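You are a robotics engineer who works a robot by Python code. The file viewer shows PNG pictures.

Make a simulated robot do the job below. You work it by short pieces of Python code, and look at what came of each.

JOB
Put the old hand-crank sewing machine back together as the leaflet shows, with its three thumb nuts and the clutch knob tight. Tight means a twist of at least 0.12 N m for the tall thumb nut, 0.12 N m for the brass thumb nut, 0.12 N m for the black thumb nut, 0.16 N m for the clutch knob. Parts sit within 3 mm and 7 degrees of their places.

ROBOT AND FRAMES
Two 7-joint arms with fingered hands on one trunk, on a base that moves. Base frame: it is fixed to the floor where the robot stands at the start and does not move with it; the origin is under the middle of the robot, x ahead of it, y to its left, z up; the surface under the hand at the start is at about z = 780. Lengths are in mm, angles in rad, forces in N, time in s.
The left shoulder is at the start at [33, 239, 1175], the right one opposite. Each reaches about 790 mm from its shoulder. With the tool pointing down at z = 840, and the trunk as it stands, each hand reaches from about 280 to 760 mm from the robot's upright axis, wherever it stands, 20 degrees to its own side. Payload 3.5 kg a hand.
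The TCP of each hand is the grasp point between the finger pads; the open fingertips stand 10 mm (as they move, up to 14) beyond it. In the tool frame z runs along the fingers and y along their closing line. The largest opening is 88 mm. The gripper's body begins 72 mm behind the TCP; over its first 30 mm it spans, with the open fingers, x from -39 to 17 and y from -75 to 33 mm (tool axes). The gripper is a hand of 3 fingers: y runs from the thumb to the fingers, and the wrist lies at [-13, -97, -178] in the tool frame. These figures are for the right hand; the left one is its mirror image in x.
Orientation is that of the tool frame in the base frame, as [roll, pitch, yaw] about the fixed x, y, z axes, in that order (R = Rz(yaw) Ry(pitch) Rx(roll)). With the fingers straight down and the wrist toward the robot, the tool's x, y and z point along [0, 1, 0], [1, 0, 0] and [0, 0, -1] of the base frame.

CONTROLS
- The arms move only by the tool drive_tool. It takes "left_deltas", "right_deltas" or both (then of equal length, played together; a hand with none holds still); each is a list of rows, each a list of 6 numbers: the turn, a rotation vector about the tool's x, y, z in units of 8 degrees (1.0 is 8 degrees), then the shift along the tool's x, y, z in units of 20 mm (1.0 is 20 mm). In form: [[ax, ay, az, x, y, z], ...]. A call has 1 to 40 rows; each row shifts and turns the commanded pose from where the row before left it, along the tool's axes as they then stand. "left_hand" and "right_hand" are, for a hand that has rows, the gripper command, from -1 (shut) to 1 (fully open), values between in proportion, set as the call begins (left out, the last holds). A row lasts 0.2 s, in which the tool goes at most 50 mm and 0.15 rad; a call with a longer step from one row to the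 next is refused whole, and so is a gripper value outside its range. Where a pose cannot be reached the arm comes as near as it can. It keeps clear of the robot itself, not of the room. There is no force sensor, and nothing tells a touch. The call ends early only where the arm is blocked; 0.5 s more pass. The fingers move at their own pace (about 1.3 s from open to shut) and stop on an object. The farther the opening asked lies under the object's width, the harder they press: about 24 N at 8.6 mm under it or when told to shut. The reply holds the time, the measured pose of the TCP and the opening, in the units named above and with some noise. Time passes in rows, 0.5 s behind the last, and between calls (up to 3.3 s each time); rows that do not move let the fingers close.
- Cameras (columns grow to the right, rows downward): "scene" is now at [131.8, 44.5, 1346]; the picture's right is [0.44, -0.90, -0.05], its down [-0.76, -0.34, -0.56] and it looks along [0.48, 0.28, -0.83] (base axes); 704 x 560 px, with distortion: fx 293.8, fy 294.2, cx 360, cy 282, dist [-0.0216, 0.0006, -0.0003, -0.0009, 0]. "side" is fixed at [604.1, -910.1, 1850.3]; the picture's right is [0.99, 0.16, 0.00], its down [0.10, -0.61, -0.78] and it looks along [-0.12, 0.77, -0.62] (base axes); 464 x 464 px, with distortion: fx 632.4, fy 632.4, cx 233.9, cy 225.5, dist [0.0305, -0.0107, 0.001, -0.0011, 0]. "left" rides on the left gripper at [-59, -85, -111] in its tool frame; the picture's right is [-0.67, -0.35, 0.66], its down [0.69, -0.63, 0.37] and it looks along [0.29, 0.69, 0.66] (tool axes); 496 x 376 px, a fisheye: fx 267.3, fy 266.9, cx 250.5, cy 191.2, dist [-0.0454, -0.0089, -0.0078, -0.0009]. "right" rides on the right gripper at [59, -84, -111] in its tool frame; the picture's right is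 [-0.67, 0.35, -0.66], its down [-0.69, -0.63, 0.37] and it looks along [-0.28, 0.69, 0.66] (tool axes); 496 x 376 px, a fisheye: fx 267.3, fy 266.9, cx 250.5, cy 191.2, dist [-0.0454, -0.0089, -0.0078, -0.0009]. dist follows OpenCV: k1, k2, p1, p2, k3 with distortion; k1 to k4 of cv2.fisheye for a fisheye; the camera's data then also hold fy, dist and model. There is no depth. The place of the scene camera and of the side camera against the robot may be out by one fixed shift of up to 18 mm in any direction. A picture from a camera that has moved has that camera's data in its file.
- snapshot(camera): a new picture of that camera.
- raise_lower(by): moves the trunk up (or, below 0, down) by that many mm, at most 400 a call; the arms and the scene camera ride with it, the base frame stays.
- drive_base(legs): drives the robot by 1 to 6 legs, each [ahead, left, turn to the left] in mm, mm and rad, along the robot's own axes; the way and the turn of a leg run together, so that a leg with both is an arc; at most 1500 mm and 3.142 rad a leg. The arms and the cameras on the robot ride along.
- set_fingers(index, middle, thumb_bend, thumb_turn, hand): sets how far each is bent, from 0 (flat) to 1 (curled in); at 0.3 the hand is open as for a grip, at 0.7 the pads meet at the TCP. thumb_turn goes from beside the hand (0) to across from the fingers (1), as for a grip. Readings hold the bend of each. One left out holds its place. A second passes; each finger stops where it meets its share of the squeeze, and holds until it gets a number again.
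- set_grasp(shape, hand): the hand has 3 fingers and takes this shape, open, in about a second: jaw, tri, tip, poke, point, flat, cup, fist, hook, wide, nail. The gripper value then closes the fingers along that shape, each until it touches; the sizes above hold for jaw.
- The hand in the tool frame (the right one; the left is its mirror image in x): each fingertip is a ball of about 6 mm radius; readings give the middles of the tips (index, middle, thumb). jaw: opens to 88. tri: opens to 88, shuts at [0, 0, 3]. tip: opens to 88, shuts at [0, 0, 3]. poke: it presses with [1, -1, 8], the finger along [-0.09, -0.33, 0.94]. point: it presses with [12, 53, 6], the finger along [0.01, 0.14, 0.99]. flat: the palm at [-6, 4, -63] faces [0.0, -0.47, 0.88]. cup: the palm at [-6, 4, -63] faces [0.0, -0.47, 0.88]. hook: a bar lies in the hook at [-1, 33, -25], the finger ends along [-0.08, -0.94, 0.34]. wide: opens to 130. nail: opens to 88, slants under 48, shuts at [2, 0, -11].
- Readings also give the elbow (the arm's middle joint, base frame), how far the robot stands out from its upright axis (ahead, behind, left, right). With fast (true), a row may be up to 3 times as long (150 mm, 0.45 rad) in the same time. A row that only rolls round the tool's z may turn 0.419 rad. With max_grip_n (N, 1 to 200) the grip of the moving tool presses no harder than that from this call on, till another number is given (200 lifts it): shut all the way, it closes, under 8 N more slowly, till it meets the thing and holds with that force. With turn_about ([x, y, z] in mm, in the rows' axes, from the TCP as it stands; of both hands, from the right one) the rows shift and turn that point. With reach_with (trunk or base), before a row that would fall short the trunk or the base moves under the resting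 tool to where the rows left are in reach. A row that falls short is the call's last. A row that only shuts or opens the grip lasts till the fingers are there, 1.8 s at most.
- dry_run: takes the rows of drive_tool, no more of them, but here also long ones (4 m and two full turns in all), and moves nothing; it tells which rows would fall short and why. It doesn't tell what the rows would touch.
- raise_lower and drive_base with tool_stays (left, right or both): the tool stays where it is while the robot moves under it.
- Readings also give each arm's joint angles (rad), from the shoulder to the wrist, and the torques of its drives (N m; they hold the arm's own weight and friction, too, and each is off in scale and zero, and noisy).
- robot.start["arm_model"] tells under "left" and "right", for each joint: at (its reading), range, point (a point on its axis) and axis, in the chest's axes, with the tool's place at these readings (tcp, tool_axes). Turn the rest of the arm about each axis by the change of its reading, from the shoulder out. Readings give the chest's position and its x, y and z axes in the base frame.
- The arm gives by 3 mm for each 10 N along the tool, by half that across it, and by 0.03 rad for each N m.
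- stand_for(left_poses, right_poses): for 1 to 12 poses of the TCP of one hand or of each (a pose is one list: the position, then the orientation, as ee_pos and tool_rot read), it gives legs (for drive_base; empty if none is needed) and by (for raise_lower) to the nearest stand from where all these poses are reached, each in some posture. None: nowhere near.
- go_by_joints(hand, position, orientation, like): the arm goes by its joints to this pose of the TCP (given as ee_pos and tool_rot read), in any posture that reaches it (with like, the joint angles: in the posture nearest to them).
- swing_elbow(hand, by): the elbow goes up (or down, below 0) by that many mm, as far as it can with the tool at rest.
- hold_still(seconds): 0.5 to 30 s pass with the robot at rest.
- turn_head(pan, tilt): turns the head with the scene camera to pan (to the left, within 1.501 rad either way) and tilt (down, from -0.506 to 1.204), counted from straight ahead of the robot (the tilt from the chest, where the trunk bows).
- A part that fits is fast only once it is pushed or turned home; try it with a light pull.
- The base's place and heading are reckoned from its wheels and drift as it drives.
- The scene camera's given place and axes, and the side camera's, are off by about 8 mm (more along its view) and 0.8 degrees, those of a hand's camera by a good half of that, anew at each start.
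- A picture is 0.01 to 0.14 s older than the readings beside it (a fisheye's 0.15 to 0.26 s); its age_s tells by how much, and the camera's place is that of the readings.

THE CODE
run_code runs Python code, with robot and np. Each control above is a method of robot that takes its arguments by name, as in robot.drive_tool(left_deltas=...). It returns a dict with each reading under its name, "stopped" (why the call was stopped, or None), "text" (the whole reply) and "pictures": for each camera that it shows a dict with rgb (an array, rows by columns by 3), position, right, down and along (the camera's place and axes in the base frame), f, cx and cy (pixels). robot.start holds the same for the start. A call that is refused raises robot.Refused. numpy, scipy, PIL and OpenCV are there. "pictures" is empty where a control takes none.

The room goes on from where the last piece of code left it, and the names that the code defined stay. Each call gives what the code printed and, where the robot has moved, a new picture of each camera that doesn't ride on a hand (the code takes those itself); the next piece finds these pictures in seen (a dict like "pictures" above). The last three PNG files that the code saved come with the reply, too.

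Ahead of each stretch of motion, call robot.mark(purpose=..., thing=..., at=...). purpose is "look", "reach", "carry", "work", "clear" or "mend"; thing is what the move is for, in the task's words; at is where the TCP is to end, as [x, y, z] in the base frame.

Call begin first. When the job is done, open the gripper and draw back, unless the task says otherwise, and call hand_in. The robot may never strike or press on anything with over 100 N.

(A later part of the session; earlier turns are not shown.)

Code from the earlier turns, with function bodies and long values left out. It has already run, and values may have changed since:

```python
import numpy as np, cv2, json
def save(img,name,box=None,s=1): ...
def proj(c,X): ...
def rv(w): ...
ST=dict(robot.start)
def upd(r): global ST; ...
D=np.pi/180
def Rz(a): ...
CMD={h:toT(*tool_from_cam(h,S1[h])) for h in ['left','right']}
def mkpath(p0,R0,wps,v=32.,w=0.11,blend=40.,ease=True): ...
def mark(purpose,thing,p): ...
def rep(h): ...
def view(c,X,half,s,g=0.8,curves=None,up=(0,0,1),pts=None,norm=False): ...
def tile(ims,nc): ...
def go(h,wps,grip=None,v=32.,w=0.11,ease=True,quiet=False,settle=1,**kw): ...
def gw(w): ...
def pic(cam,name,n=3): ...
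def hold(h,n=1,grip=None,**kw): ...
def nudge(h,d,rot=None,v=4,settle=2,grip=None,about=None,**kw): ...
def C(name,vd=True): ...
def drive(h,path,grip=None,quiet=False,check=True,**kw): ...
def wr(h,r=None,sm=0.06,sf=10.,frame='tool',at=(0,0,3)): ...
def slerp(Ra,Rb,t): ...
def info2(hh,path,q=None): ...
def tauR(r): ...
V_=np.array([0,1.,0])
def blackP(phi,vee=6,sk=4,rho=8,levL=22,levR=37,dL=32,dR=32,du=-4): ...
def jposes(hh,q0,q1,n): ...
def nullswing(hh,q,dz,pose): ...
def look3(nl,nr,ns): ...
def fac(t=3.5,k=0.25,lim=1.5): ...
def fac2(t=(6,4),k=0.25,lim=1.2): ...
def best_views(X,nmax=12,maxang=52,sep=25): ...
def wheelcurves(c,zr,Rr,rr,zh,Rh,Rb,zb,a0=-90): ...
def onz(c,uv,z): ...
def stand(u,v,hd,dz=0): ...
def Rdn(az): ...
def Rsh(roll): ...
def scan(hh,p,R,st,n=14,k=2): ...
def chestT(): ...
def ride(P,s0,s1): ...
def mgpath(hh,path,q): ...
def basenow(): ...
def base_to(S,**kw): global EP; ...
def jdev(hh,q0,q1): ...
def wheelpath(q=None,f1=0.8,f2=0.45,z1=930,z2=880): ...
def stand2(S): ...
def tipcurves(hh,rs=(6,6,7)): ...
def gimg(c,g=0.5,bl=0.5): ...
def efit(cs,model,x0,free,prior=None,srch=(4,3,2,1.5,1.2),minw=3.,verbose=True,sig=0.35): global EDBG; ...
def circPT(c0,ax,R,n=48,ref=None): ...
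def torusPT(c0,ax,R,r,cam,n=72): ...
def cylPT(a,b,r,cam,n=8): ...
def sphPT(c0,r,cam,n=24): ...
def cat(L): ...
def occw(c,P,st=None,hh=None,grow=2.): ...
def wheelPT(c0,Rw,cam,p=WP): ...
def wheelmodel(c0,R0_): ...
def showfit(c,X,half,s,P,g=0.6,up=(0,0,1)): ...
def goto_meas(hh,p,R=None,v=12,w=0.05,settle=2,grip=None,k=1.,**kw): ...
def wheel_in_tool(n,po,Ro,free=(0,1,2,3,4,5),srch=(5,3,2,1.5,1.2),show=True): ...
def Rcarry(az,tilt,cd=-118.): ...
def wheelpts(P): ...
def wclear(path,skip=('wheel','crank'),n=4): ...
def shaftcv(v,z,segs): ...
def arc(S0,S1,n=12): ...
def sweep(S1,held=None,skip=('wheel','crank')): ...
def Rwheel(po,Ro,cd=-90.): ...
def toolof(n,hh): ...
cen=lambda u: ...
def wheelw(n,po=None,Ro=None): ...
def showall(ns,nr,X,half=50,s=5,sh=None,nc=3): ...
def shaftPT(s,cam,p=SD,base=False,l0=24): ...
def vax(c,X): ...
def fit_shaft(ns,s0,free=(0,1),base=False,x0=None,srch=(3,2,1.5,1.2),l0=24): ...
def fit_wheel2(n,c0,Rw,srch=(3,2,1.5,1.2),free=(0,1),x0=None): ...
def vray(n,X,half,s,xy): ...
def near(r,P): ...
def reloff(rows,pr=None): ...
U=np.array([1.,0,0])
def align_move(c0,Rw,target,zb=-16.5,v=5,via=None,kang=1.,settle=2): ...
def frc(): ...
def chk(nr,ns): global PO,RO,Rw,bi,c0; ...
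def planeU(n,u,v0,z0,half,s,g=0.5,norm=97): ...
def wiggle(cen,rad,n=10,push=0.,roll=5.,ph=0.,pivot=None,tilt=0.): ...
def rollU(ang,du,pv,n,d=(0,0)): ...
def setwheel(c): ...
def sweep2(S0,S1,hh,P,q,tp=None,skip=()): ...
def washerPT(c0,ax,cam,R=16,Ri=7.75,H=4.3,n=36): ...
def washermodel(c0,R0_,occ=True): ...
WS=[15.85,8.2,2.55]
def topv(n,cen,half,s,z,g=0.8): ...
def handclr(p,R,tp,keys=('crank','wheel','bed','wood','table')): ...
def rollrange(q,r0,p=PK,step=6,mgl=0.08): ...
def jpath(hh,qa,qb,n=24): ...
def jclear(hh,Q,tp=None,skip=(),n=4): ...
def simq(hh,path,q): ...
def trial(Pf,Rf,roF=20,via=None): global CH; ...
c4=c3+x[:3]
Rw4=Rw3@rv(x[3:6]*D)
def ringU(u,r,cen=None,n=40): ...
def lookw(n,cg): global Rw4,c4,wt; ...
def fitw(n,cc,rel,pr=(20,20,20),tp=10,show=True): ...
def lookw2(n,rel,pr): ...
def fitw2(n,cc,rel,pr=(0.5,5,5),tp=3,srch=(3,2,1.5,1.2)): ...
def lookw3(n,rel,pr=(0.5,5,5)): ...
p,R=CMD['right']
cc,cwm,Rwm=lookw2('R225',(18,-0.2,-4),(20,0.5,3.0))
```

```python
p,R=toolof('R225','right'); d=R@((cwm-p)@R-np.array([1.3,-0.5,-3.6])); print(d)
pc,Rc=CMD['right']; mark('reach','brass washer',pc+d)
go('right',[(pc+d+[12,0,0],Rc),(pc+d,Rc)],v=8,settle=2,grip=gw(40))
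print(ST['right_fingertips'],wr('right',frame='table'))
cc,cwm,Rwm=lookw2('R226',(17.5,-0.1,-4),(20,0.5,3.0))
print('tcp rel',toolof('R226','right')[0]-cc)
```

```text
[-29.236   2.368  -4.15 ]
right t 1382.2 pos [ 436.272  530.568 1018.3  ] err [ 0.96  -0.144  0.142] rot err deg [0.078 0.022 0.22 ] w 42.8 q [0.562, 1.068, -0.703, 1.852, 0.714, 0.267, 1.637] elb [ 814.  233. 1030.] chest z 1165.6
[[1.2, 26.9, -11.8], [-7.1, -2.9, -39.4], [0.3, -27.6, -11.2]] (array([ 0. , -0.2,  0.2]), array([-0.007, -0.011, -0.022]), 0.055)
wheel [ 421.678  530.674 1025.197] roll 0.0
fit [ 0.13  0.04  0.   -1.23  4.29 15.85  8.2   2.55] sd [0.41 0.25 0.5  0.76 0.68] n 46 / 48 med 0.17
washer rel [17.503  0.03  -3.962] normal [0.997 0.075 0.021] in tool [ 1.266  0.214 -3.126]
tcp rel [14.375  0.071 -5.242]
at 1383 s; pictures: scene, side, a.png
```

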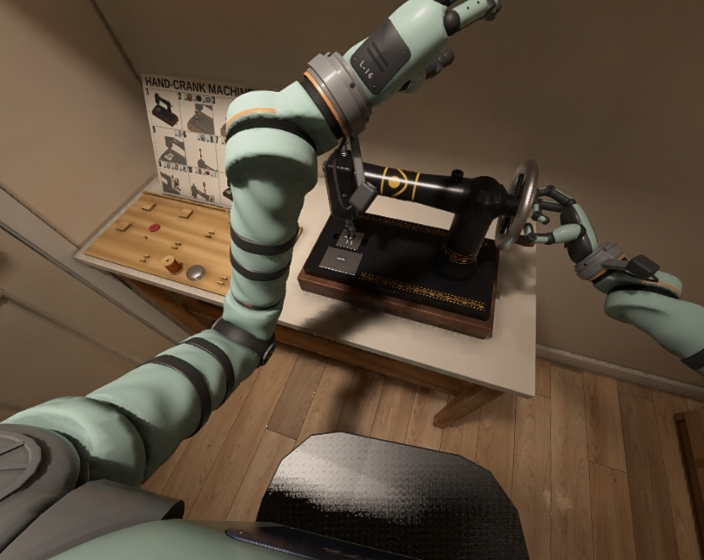

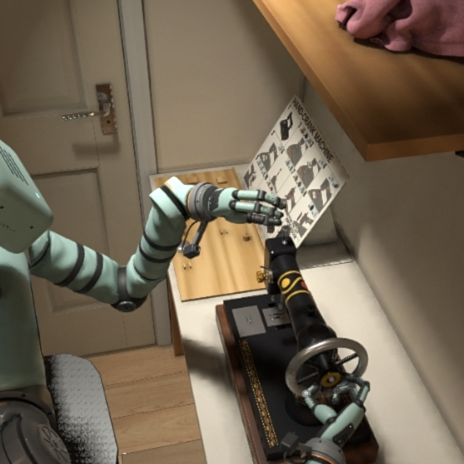

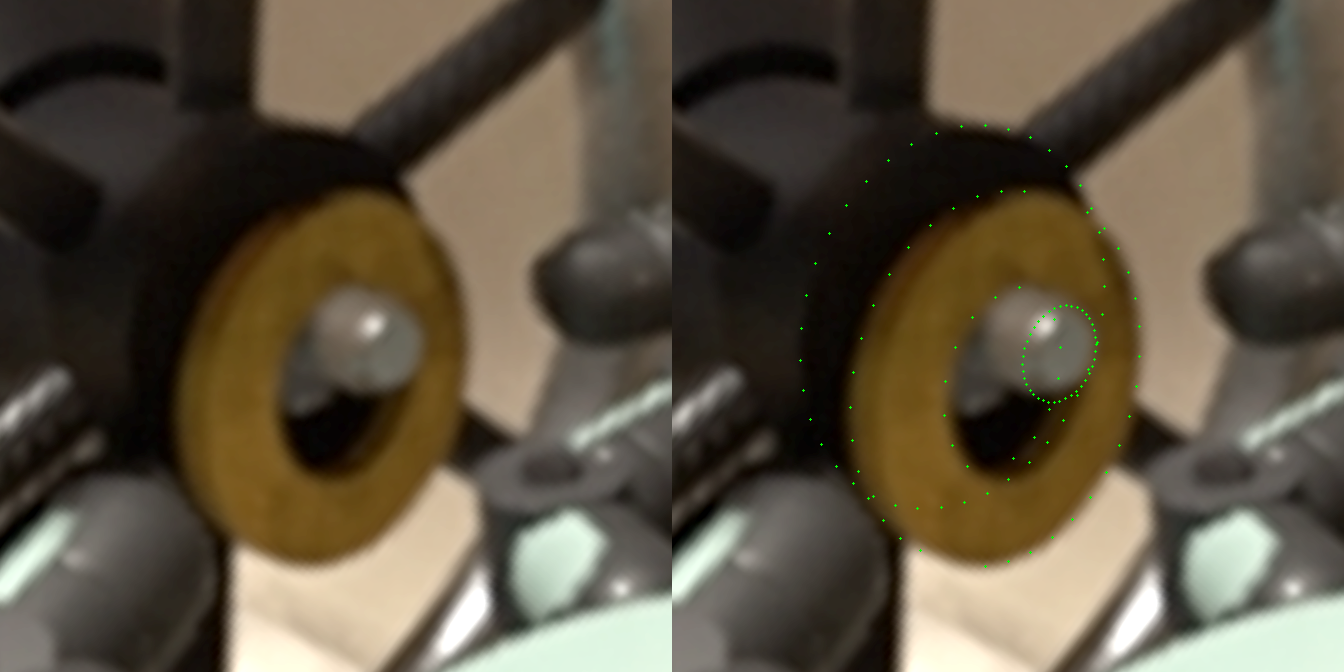

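```python
nudge('right',[-1.3,0.4,0],v=2,settle=1)
hold('right',1,grip=-1,max_grip_n=4)
hold('right',1)
print(ST['right_fingertips'],wr('right',frame='table'))
cc,cwm,Rwm=lookw2('R227',(17.5,-0.1,-4),(1.0,3,3.0))
print('tcp rel',toolof('R227','right')[0]-cc)
```

```text
right t 1384.9 pos [ 434.071  530.964 1018.3  ] err [ 0.059 -0.148  0.142] rot err deg [0.078 0.022 0.22 ] w 42.8 q [0.564, 1.061, -0.703, 1.85, 0.714, 0.262, 1.635] elb [ 812.  234. 1028.] chest z 1165.6
right t 1386.6 pos [ 435.533  532.873 1018.9  ] err [1.52  1.761 0.742] rot err deg [-0.037  0.021  0.22 ] w 22.8 q [0.564, 1.061, -0.703, 1.85, 0.714, 0.264, 1.635] elb [ 812.  234. 1028.] chest z 1165.6
right t 1386.9 pos [ 435.439  532.908 1019.   ] err [1.427 1.796 0.842] rot err deg [-0.037  0.021  0.22 ] w 22.8 q [0.564, 1.061, -0.703, 1.85, 0.714, 0.264, 1.635] elb [ 812.  234. 1028.] chest z 1165.6
[[1.6, 17.1, -9.4], [-6.9, -3.4, -44.6], [0.9, -20.0, -10.8]] (array([ 2.6, -1.2, -0.1]), array([-0.005, -0.007, -0.043]), 0.055)
wheel [ 420.947  531.036 1025.078] roll 0.0
fit [-1.13 -0.04 -0.19  1.78  5.62 15.85  8.2   2.55] sd [0.7  0.33 0.79 0.85 0.76] n 39 / 48 med 0.11
washer rel [17.306 -1.233 -4.038] normal [ 0.995  0.098 -0.031] in tool [ 2.194 -1.191 -3.707]
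tcp rel [13.589  0.373 -5.929]
at 1387 s; pictures: scene, side, a.png
```

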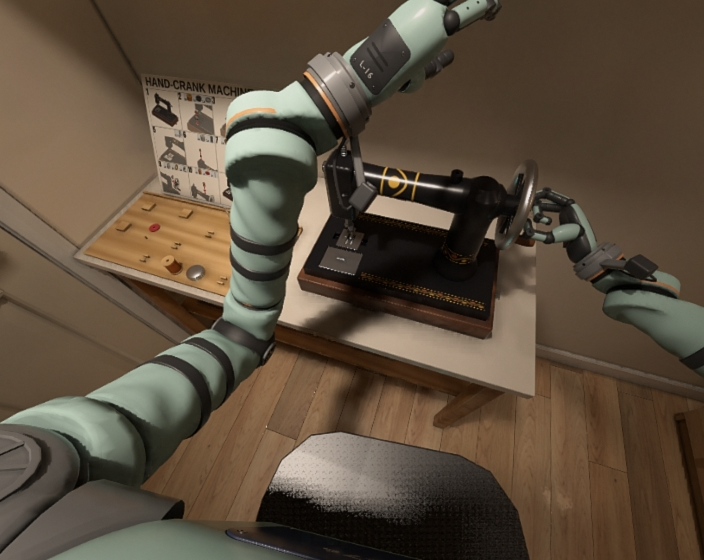

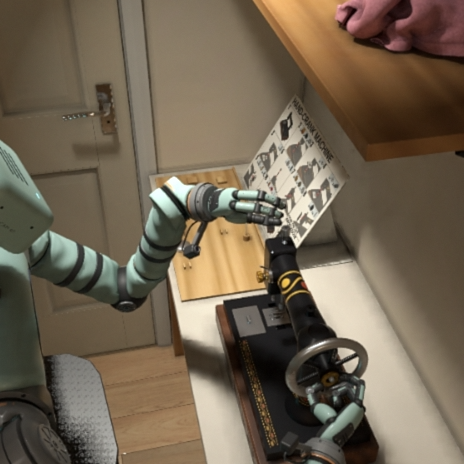

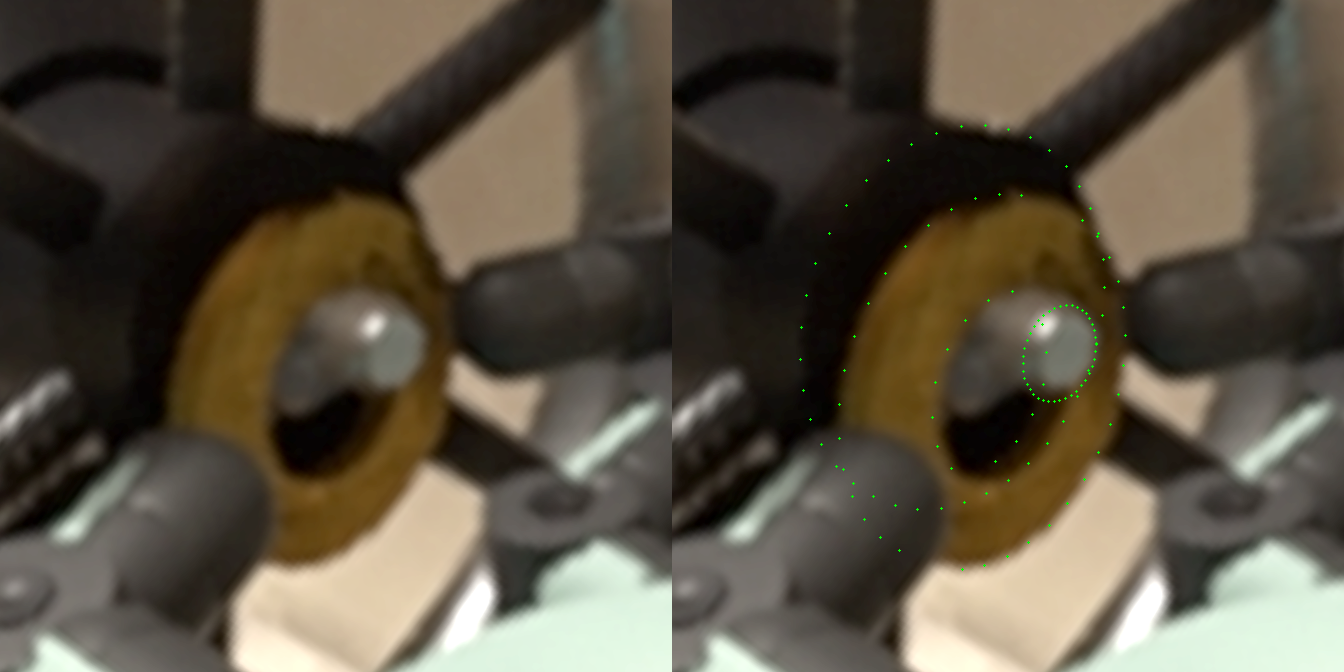

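```python
p,R=CMD['right']
mark('work','brass washer',p+[-3.5,0.6,4.4])
go('right',[(p+[0.8,0.2,1.0],R),(p+[0.6,0.6,4.4],R),(p+[-1.5,0.6,4.4],R)],v=1.6,ease=False,settle=2)
print(ST['right_fingertips'],wr('right',frame='table'))
cc,cwm,Rwm=lookw2('R228',(16.5,0,0),(1.5,1.5,3.0))
print('tcp rel',toolof('R228','right')[0]-cc)
```

```text
right t 1388.4 pos [ 434.293  531.842 1023.5  ] err [1.781 0.13  0.942] rot err deg [-0.037  0.021  0.22 ] w 23.3 q [0.564, 1.063, -0.693, 1.861, 0.724, 0.246, 1.639] elb [ 810.  235. 1030.] chest z 1165.6
[[0.9, 17.4, -10.2], [-7.2, -2.4, -46.6], [0.9, -20.0, -10.8]] (array([ 1.9,  1.1, -0.7]), array([ 0.002,  0.005, -0.012]), 0.055)
wheel [ 423.008  530.742 1025.386] roll 0.1
fit [-0.31 -0.08 -0.56  0.32  4.17 15.85  8.2   2.55] sd [0.69 0.33 0.78 0.95 0.84] n 37 / 48 med 0.14
washer rel [15.94  -0.308 -0.08 ] normal [ 0.997  0.073 -0.006] in tool [ 1.857 -0.581 -3.535]
tcp rel [12.399  0.631 -1.772]
at 1388 s; pictures: scene, side, a.png
```

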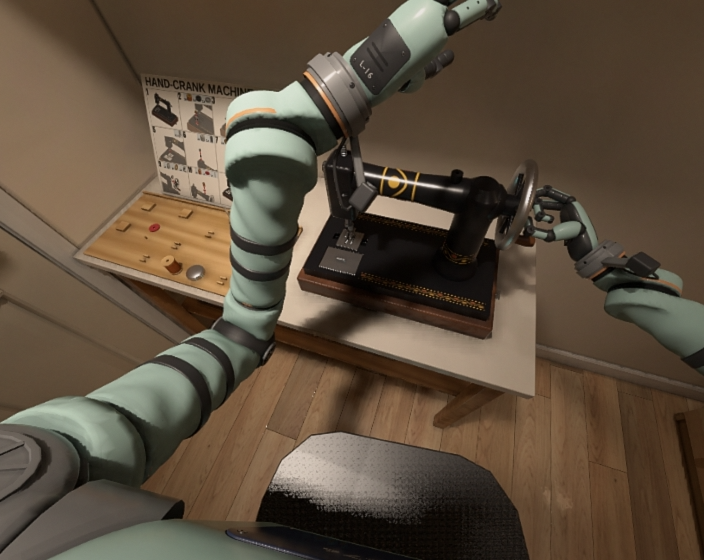

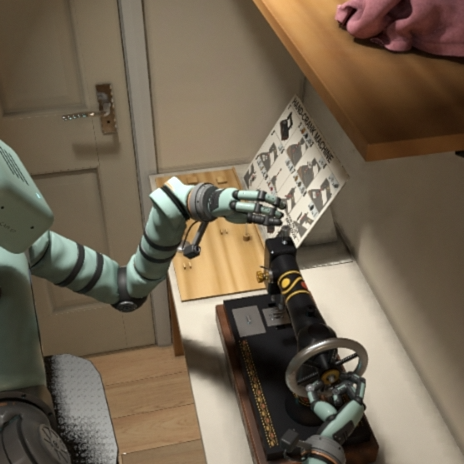

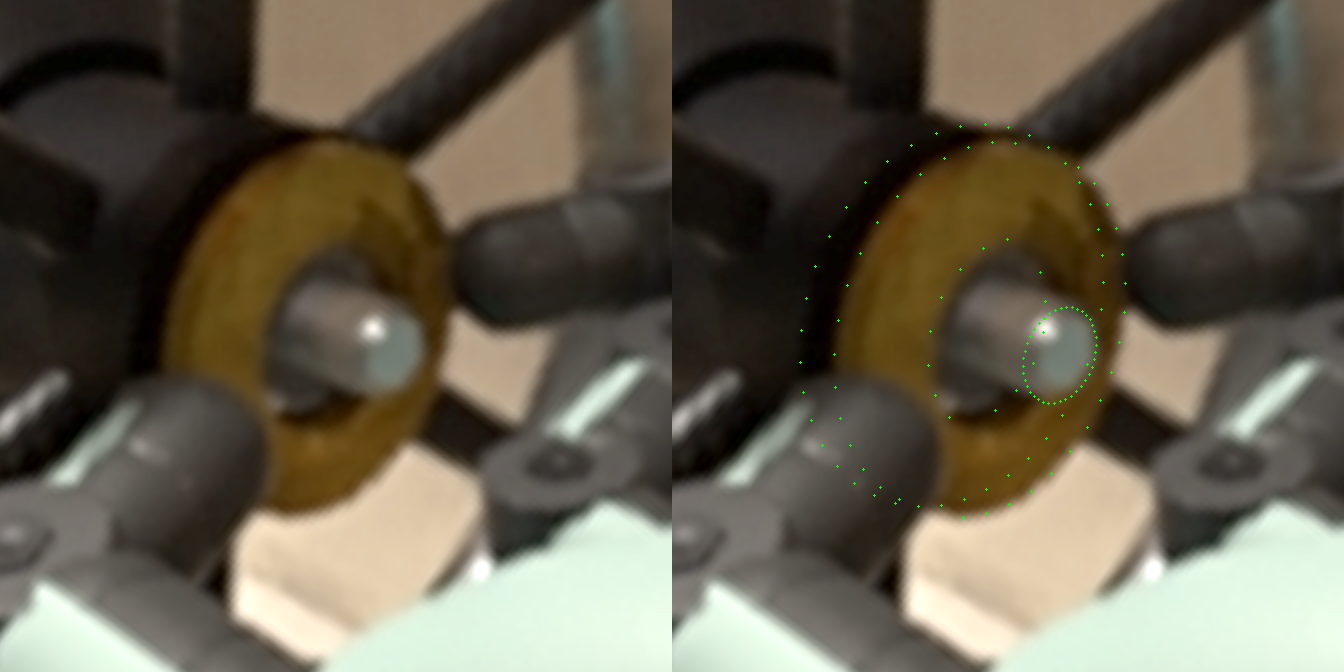

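```python
wiggle((0.4,0.0),0.7,n=8,push=3.0,roll=0.,pivot=CMD['right'][0])
hold('right',1)
print(ST['right_fingertips'],wr('right',frame='table'))
cc,cwm,Rwm=lookw2('R229',(14.5,0,0),(2.5,0.7,3.0))
print('tcp rel',toolof('R229','right')[0]-cc)
```

```text
right t 1390.7 pos [ 431.003  532.752 1022.1  ] err [ 1.491  0.641 -0.458] rot err deg [-0.037  0.021  0.105] w 24.0 q [0.565, 1.051, -0.689, 1.859, 0.726, 0.236, 1.634] elb [ 812.  236. 1025.] chest z 1164.3
right t 1391.1 pos [ 431.003  532.752 1022.1  ] err [ 1.491  0.641 -0.458] rot err deg [-0.038  0.116  0.172] w 24.0 q [0.564, 1.051, -0.689, 1.859, 0.726, 0.236, 1.634] elb [ 812.  236. 1025.] chest z 1164.3
[[2.2, 17.1, -10.2], [-7.2, -2.4, -46.6], [2.0, -20.3, -12.1]] (array([4.7, 0.8, 0.2]), array([ 0.002,  0.007, -0.044]), 0.055)
wheel [ 422.918  531.921 1024.605] roll 0.2
fit [-0.03  0.11 -1.37  0.14 -0.51 15.85  8.2   2.55] sd [0.54 0.3  0.64 0.98 0.92] n 37 / 48 med 0.10
washer rel [13.131 -0.032  0.112] normal [ 1.    -0.009 -0.002] in tool [ 2.23  -0.393 -3.885]
tcp rel [ 9.243  0.81  -1.984]
at 1391 s; pictures: scene, side, a.png
```

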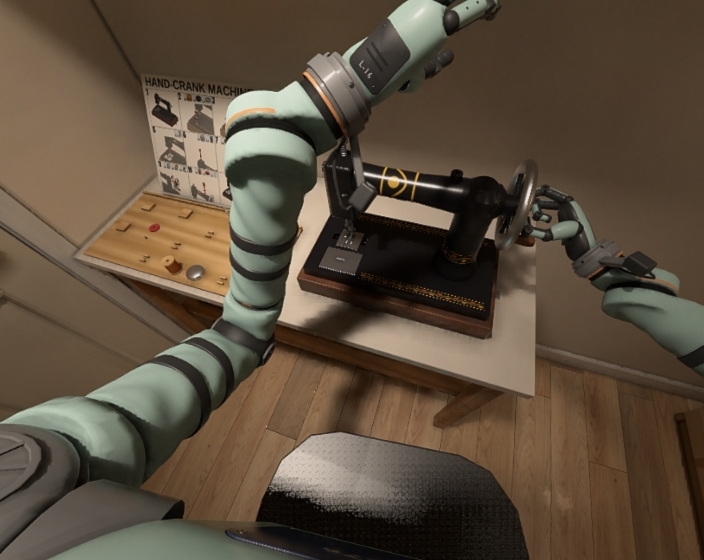

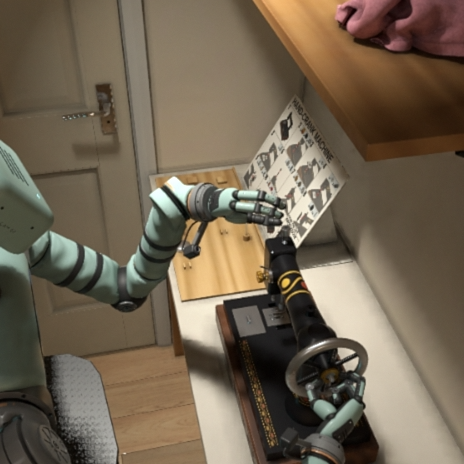

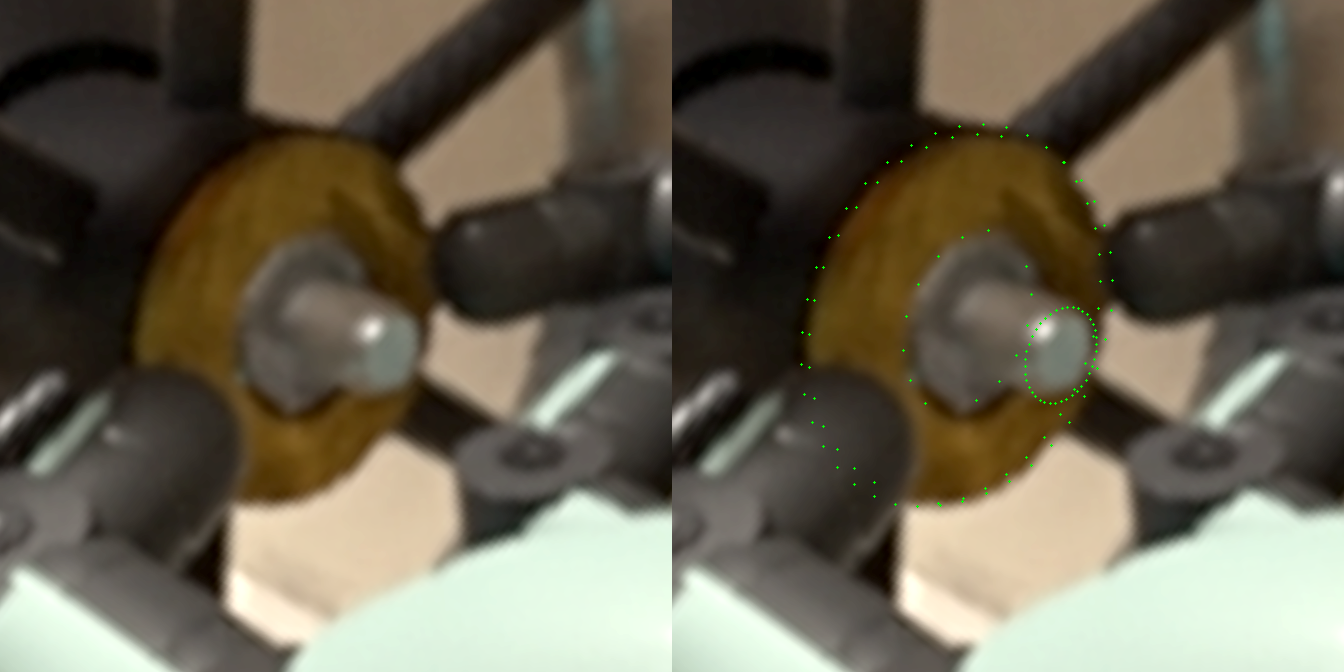

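```python
p,R=CMD['right']
mark('clear','brass washer',p+[50,0,0])
nudge('right',[0.8,0,0],v=2,settle=2,grip=gw(44),max_grip_n=200)
go('right',[(p+[50,0,2],R)],v=14,settle=1)
cc,cwm,Rwm=lookw2('R230',(13.5,0,-0.3),(2.5,0.5,3.0))
KN=np.array([-194,364.5,795.]); ns=best_views(KN,8); print(ns)
save(tile([view(n,KN,34,5.2) for n in ns+['S79']],4),'b.png')
```

```text
right t 1392.9 pos [ 431.192  530.974 1021.5  ] err [ 0.88  -1.138 -1.058] rot err deg [0.078 0.022 0.22 ] w 43.3 q [0.567, 1.054, -0.693, 1.859, 0.726, 0.239, 1.635] elb [ 812.  238. 1025.] chest z 1164.3
right t 1394.6 pos [ 479.716  532.252 1024.9  ] err [0.204 0.14  0.342] rot err deg [-0.037  0.021  0.22 ] w 43.3 q [0.562, 1.213, -0.749, 1.836, 0.679, 0.419, 1.693] elb [ 838.  227. 1064.] chest z 1164.3
wheel [ 422.479  531.56  1024.529] roll 0.5
fit [ 0.05  0.22 -0.93  1.42  0.3  15.85  8.2   2.55] sd [0.42 0.26 0.74 1.27 1.12] n 46 / 48 med 0.09
washer rel [12.569  0.05  -0.085] normal [ 1.     0.005 -0.025] in tool [-0.051 -0.736 44.508]
['L216', 'L202', 'L15', 'L150', 'L145', 'L151', 'L67', 'R168']
at 1395 s; pictures: scene, side, a.png, b.png
```

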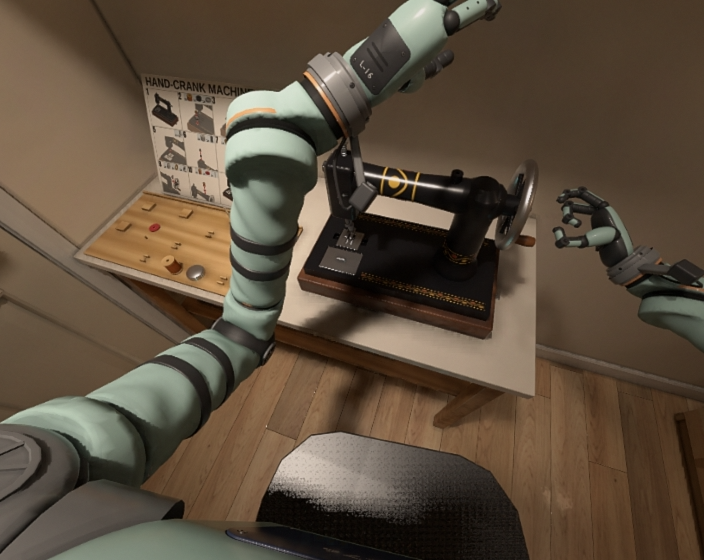

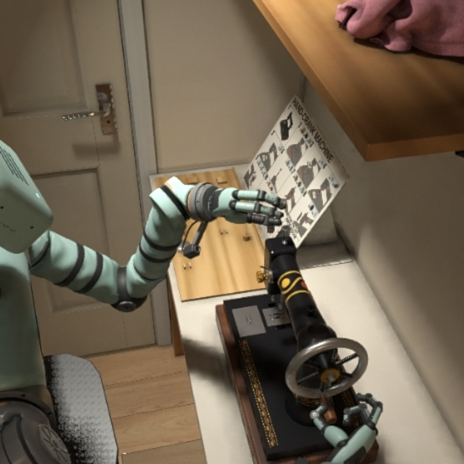

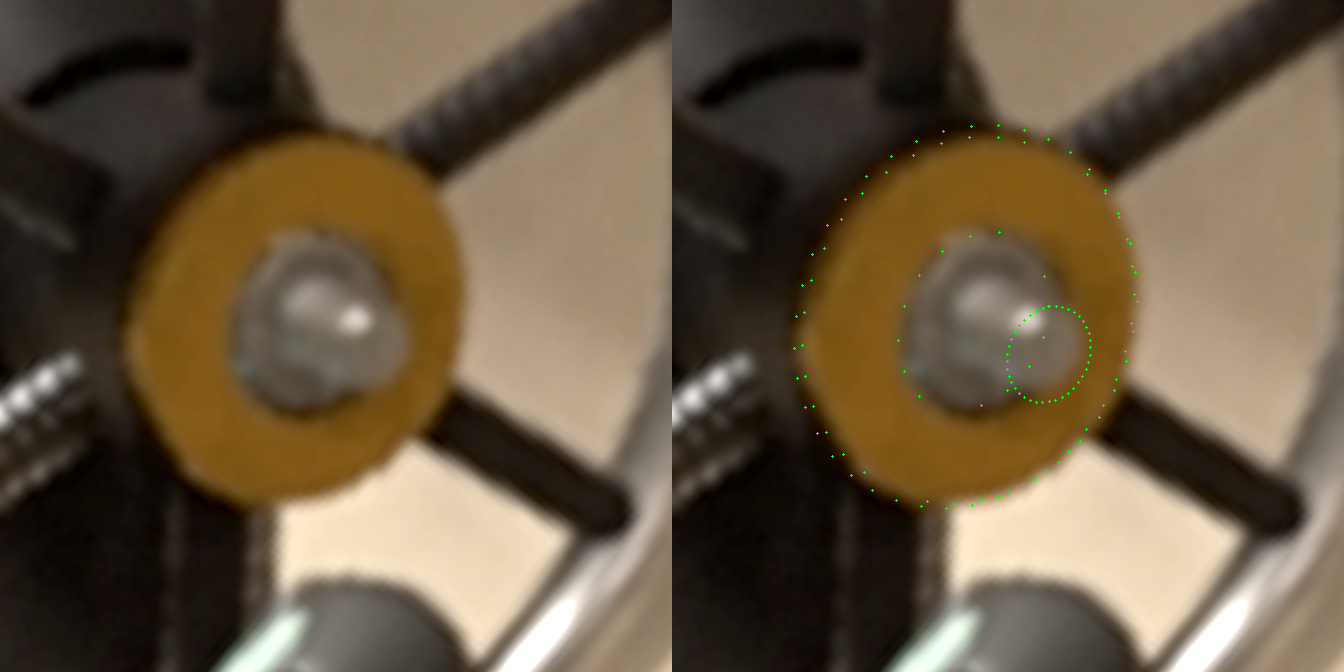

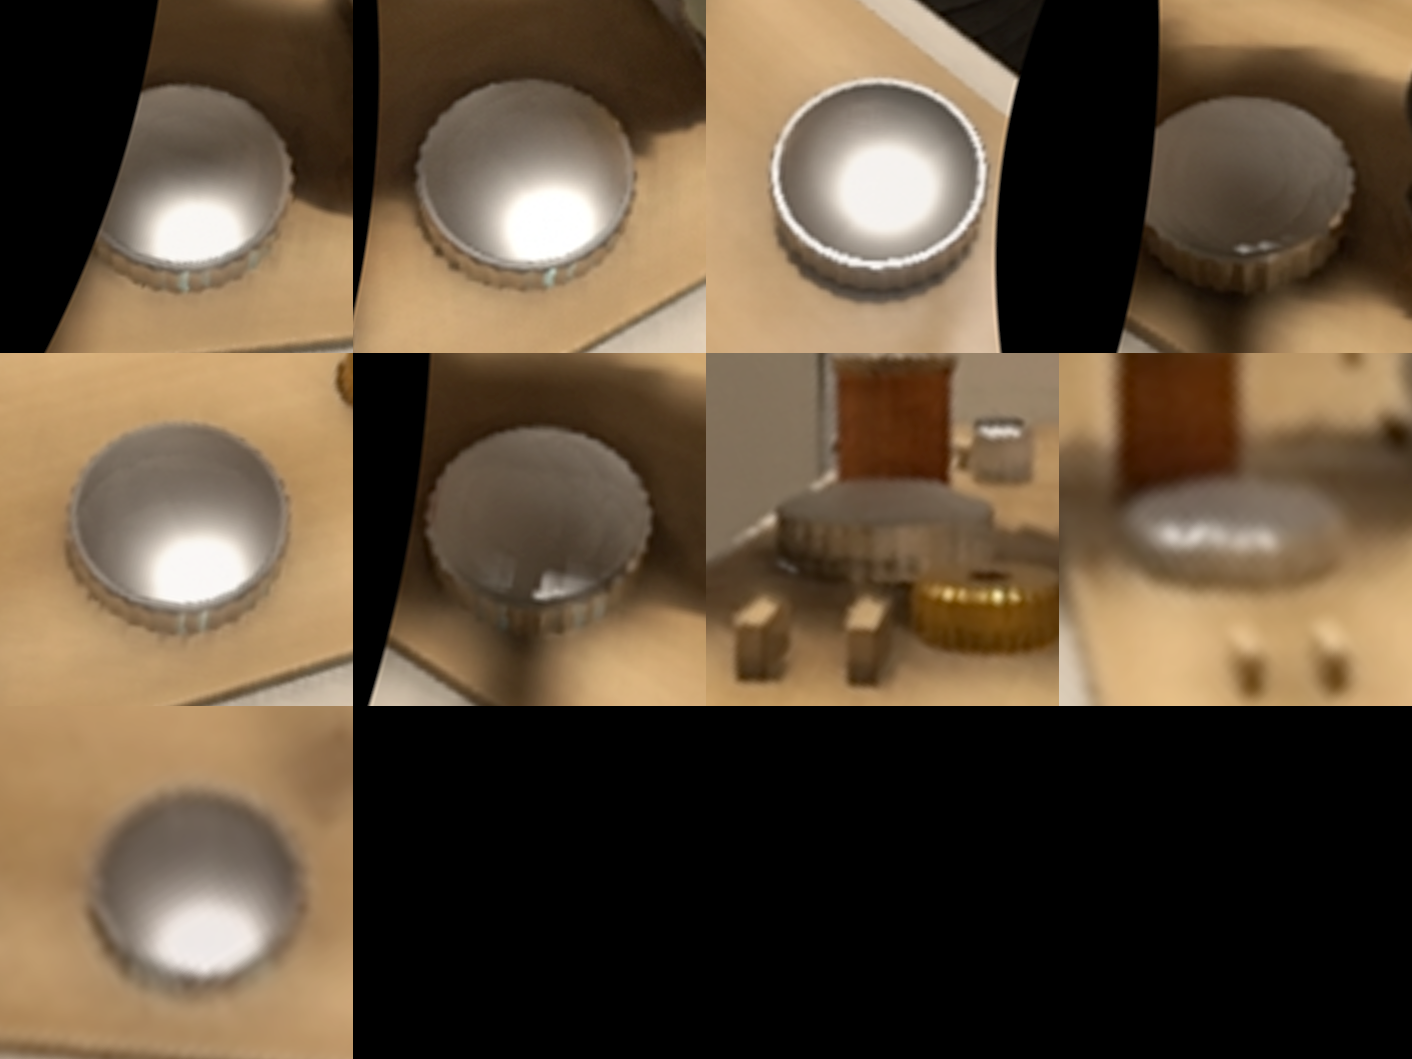

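```python
S0=basenow(); print(S0)
pc,Rc=CMD['right']; Pf=np.array((430,362,1030.)); Rf=Rz(-8*D)@Rsh(50)
pathA=mkpath(pc,Rc,[(np.array([495,450,1030.]),slerp(Rc,Rf,0.5)),(Pf,Rf)],v=36,w=0.11)
CH=None; qT=info2('right',pathA); jclear('right',simq('right',pathA,None),tp=[[7,31,3],[-7,31,3],[0,-32,3]])
KN=np.array([-198,371,798.])
for S in [(60,-10,25),(100,-10,25),(100,-10,35),(140,-10,35),(60,-10,15),(20,-10,15)]:
    CH=None; CH=stand2(S); P1=ride((Pf,Rf),S0,S); print('==',S,P1[0].round())
    for az in (130,160):
        path=mkpath(*P1,[(KN+[10,-10,70],Rdn(az)),(KN,Rdn(az))],v=36,w=0.11)
        info2('right',path,qT); jclear('right',simq('right',path,qT),tp=[[7,31,3],[-7,31,3],[0,-32,3]],skip=('tray','table'),n=3)
CH=None
```

```text
(np.float64(361.55048659799417), np.float64(-13.333253194686973), 7.505747116213785)
right 9 ok True [-0.01  0.84 -0.45  2.25  0.36  0.47  0.88] mg 0.26 (row 8, q4) maxdq 0.12 elb [813.  94. 949.] wr [599. 285. 948.]
jclear [('shaft', (29, 'middle', 1)), ('hub', (39, 'index', 0)), ('wheel', (40, 'middle', 5)), ('crank', (45, 'thumb', 0))]
== (60, -10, 25) [  12.  369. 1030.]
right 19 ok True [ 0.71  0.06 -0.86  1.6   0.54 -1.73  1.36] mg 0.13 (row 6, q4) maxdq 0.20 elb [155. 293. 916.] wr [-126.  305.  976.]
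jclear [('spool', (16, 'index', 17)), ('bed', (76, 'wrist', 0)), ('wood', (79, 'fore', 11))]
right 19 ok True [ 1.06  0.38 -1.23  1.62  0.91 -1.2   1.05] mg 0.22 (row 5, q4) maxdq 0.15 elb [ 180.  396. 1001.] wr [-103.  350.  976.]
jclear [('tenstud', (-8, 'fore', 14)), ('brassnut', (-8, 'fore', 14)), ('spool', (-5, 'index', 18))]
== (100, -10, 25) [  52.  369. 1030.]
right 19 ok True [ 0.78 -0.06 -0.83  1.41  0.49 -1.66  1.33] mg 0.16 (row 5, q4) maxdq 0.21 elb [157. 285. 930.] wr [-126.  305.  976.]
jclear [('spool', (16, 'index', 17)), ('brassnut', (71, 'flange', 0)), ('guide', (73, 'palm', 0))]
right 19 ok True [ 1.11  0.26 -1.22  1.44  0.93 -1.16  1.  ] mg 0.24 (row 4, q4) maxdq 0.15 elb [ 181.  385. 1006.] wr [-103.  350.  976.]
jclear [('spool', (-5, 'index', 18)), ('brassnut', (0, 'fore', 14)), ('tenstud', (1, 'fore', 14))]
== (100, -10, 35) [ -13.  355. 1030.]
right 19 ok True [ 0.67  0.09 -0.75  1.6   0.51 -1.78  1.43] mg 0.13 (row 6, q4) maxdq 0.21 elb [154. 308. 911.] wr [-126.  305.  976.]
jclear [('spool', (16, 'index', 17)), ('wood', (57, 'fore', 10)), ('bed', (63, 'fore', 11))]
right 19 ok True [ 0.97  0.45 -1.12  1.64  0.87 -1.28  1.12] mg 0.22 (row 5, q4) maxdq 0.15 elb [177. 415. 989.] wr [-103.  350.  976.]
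jclear [('brassnut', (-27, 'fore', 14)), ('tenstud', (-25, 'fore', 14)), ('discs', (-14, 'fore', 14))]
== (140, -10, 35) [  27.  355. 1030.]
right 19 ok True [ 0.76 -0.01 -0.73  1.41  0.46 -1.7   1.4 ] mg 0.16 (row 5, q4) maxdq 0.21 elb [157. 302. 927.] wr [-126.  305.  976.]
jclear [('spool', (16, 'index', 17)), ('wood', (60, 'fore', 10)), ('bed', (65, 'wrist', 0))]
right 19 ok True [ 1.04  0.34 -1.12  1.46  0.88 -1.23  1.07] mg 0.24 (row 4, q4) maxdq 0.15 elb [179. 403. 996.] wr [-103.  350.  976.]
jclear [('brassnut', (-19, 'fore', 14)), ('tenstud', (-18, 'fore', 14)), ('spool', (-5, 'index', 18))]
== (60, -10, 15) [  79.  371. 1030.]
right 19 ok True [ 0.81 -0.09 -0.93  1.41  0.53 -1.6   1.27] mg 0.16 (row 5, q4) maxdq 0.20 elb [156. 268. 934.] wr [-126.  305.  976.]
jclear [('spool', (16, 'index', 17)), ('brassnut', (72, 'palm', 0)), ('guide', (73, 'palm', 0))]
right 19 ok True [ 1.19  0.19 -1.33  1.42  0.98 -1.07  0.92] mg 0.23 (row 4, q4) maxdq 0.14 elb [ 181.  365. 1020.] wr [-103.  350.  976.]
jclear [('spool', (-5, 'index', 18)), ('brassnut', (24, 'fore', 14)), ('tenstud', (25, 'fore', 14))]
== (20, -10, 15) [  39.  371. 1030.]
right 19 ok True [ 0.75  0.04 -0.96  1.59  0.59 -1.67  1.3 ] mg 0.13 (row 6, q4) maxdq 0.20 elb [155. 276. 922.] wr [-126.  305.  976.]
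jclear [('spool', (16, 'index', 17)), ('guide', (86, 'palm', 0)), ('head', (91, 'middle', 0))]
right 19 ok True [ 1.16  0.32 -1.34  1.59  0.96 -1.09  0.97] mg 0.22 (row 5, q4) maxdq 0.14 elb [ 180.  376. 1019.] wr [-103.  350.  976.]
jclear [('spool', (-6, 'index', 18)), ('tenstud', (17, 'fore', 15)), ('brassnut', (18, 'fore', 15))]
at 1395 s; pictures: none, as the robot has not moved
```

```python
SK=(135,-14,26)
CH=None; CH=stand2(SK); P1=ride((Pf,Rf),S0,SK)
path=mkpath(*P1,[(KN+[10,-10,70],Rdn(120)),(KN,Rdn(120))],v=36,w=0.11)
info2('right',path,qT); jclear('right',simq('right',path,qT),tp=[[7,31,3],[-7,31,3],[0,-32,3]],skip=('tray','table'),n=3)
CH=None
mark('reach','clutch knob',KN)
drive('right',pathA)
r=upd(robot.set_grasp(shape='tri',hand='right')); rep('right')
sweep(SK,skip=())
```

```text
right 19 ok True [ 0.79 -0.27 -0.66  1.17  0.24 -1.64  1.38] mg 0.10 (row 15, q2) maxdq 0.23 elb [143. 244. 942.] wr [-138.  294.  976.]
jclear [('spool', (22, 'index', 18)), ('brassnut', (67, 'palm', 0)), ('guide', (68, 'palm', 0))]
right t 1397.0 pos [ 428.934  362.269 1030.6  ] err [-1.066  0.269  0.6  ] rot err deg [ 0.233 -0.042 -0.152] w 43.3 q [-0.023, 0.845, -0.433, 2.262, 0.344, 0.476, 0.904] elb [813.  90. 948.] chest z 1163.6
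right t 1397.9 pos [ 428.876  362.397 1030.6  ] err [-1.124  0.397  0.6  ] rot err deg [ 0.239  0.002 -0.017] w 81.0 q [-0.021, 0.845, -0.435, 2.262, 0.344, 0.476, 0.904] elb [811.  89. 950.] chest z 1163.6
(135, -14, 26) sweep [('brassnut', (47, 'r:middle', 9)), ('tenstud', (49, 'r:middle', 9)), ('wheel', (52, 'r:middle', 2)), ('discs', (58, 'r:middle', 9))]
at 1398 s; pictures: scene, side
```

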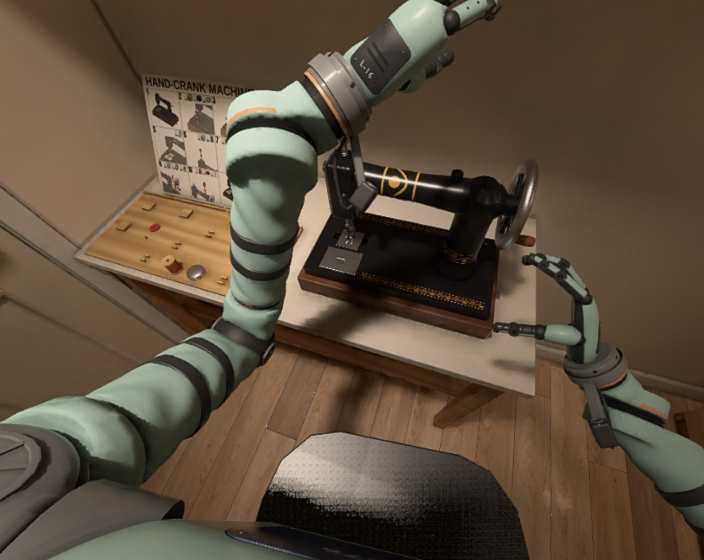

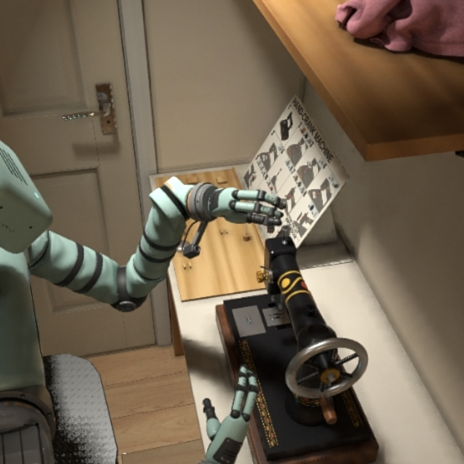

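```python
SK=(90,-14,27)
sweep(SK,skip=())
base_to(SK)
pic('scene','S81',4); pic('right','R231',3)
ims=[topv('S81',(-198,371),40,6,797.5),topv('S79',(-198,371),40,6,797.5),topv('R231',(-198,371),40,6,797.5)]
for im in ims: cv2.drawMarker(im,(240,240),(0,255,0),0,30,1)
save(tile(ims,3),'a.png')
```

```text
(90, -14, 27) sweep [('brassnut', (44, 'r:middle', 8)), ('tenstud', (46, 'r:middle', 8)), ('wheel', (53, 'r:middle', 2)), ('discs', (55, 'r:middle', 8))]
leg 80.3 260.8 0.34
base [101.1 -11.8  27.2] None
at 1404 s; pictures: scene, side, a.png
```

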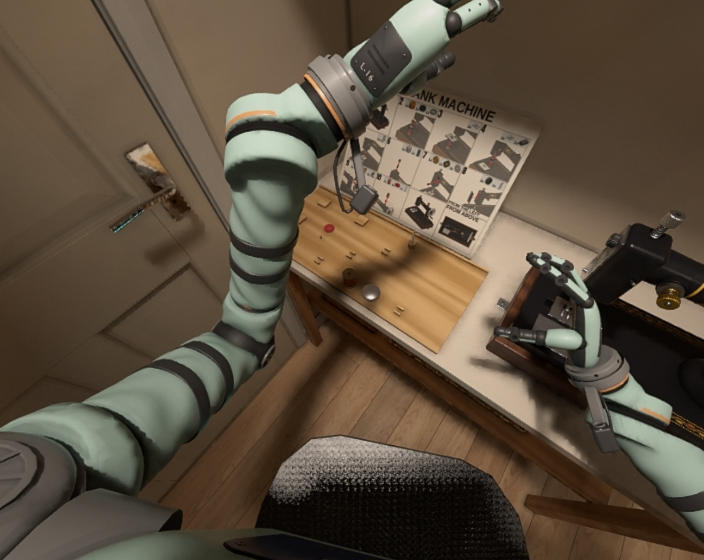

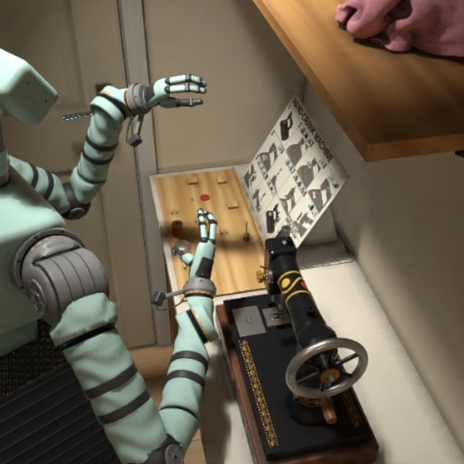

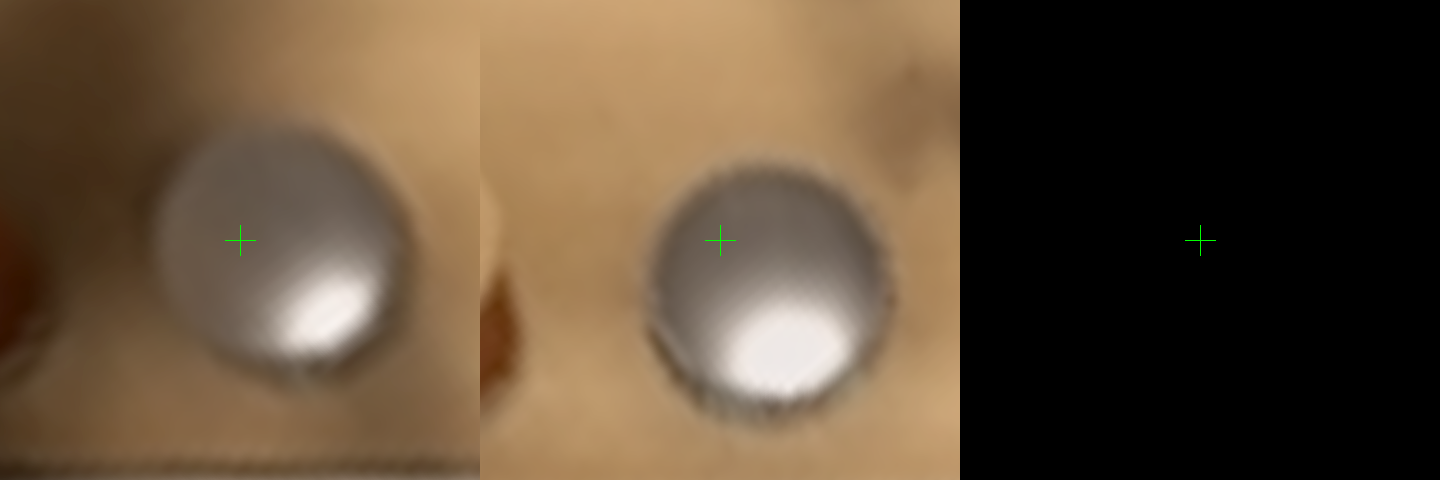

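```python
KN=np.array([-196.5,375,798.]); Rk=Rdn(128)
pc,Rc=CMD['right']
path=mkpath(pc,Rc,[(KN+[12,-10,85],Rk),(KN+[0,0,30],Rk)],v=34,w=0.11)
info2('right',path); jclear('right',simq('right',path,None),skip=('tray','table'),n=3)
drive('right',path+[path[-1]]*2,grip=gw(54))
pic('right','R232',4)
def knobPT(c0,ax,cam,R=20.8,H=10.,n=48):
    ax=np.array(ax,float); ax=ax if (cam-c0)@ax>0 else -ax; d=cam-c0; d=d-ax*(d@ax); d/=np.linalg.norm(d); L=[]
    P,T,er=circPT(c0+ax*H/2,ax,R,n,ref=d); k=er@d<-0.15; L.append((P[k],T[k]))
    P,T,er=circPT(c0-ax*H/2,ax,R,n,ref=d); k=er@d>0.25; L.append((P[k],T[k]))
    return cat(L)
def knobmodel(c0,R0_,occ=True):
    def m(x,c,k):
        P,T=knobPT(c0+R0_@x[:3],(R0_@rv(np.r_[x[3:5],0]*D))[:,2],c['position'],x[5],x[6]); return P,T,(occw(c,P,grow=0.5) if occ else np.ones(len(P)))
    return m
k0=np.array([-196.5,375,792.7])
x=efit([C('R232')],knobmodel(k0,np.eye(3)),np.r_[0,0,0,0,0,20.8,10.],[0,1,5,6],srch=(12,8,5,3,2,1.5,1.2)); kc=k0+x[:3]; p,R=toolof('R232','right'); print(kc,(kc-p)@R)
save(view('R232',kc,45,8,curves=[knobPT(kc,[0,0,1],C('R232')['position'],x[5],x[6])[0]]),'a.png')
```

```text
right 19 ok True [ 0.79 -0.02 -0.78  1.52  0.56 -1.82  1.41] mg 0.14 (row 6, q4) maxdq 0.21 elb [151. 296. 931.] wr [-127.  307. 1006.]
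jclear [('spool', (28, 'index', 18)), ('wood', (74, 'fore', 11)), ('brassnut', (74, 'flange', 0))]
right t 1410.5 pos [-195.48   376.464  828.3  ] err [1.02  1.464 0.3  ] rot err deg [ 0.185 -0.292  0.056] w 54.0 q [0.922, 0.105, -0.948, 1.541, 0.73, -1.81, 1.599] elb [158. 333. 958.] chest z 1162.8
fit [ 2.65  3.08  0.    0.    0.   21.64 -0.29] sd [0.18 0.17 0.38 1.3 ] n 37 / 42 med 0.17
[-193.85   378.078  792.7  ] [-2.218  0.637 35.307]
at 1411 s; pictures: scene, side, a.png
```

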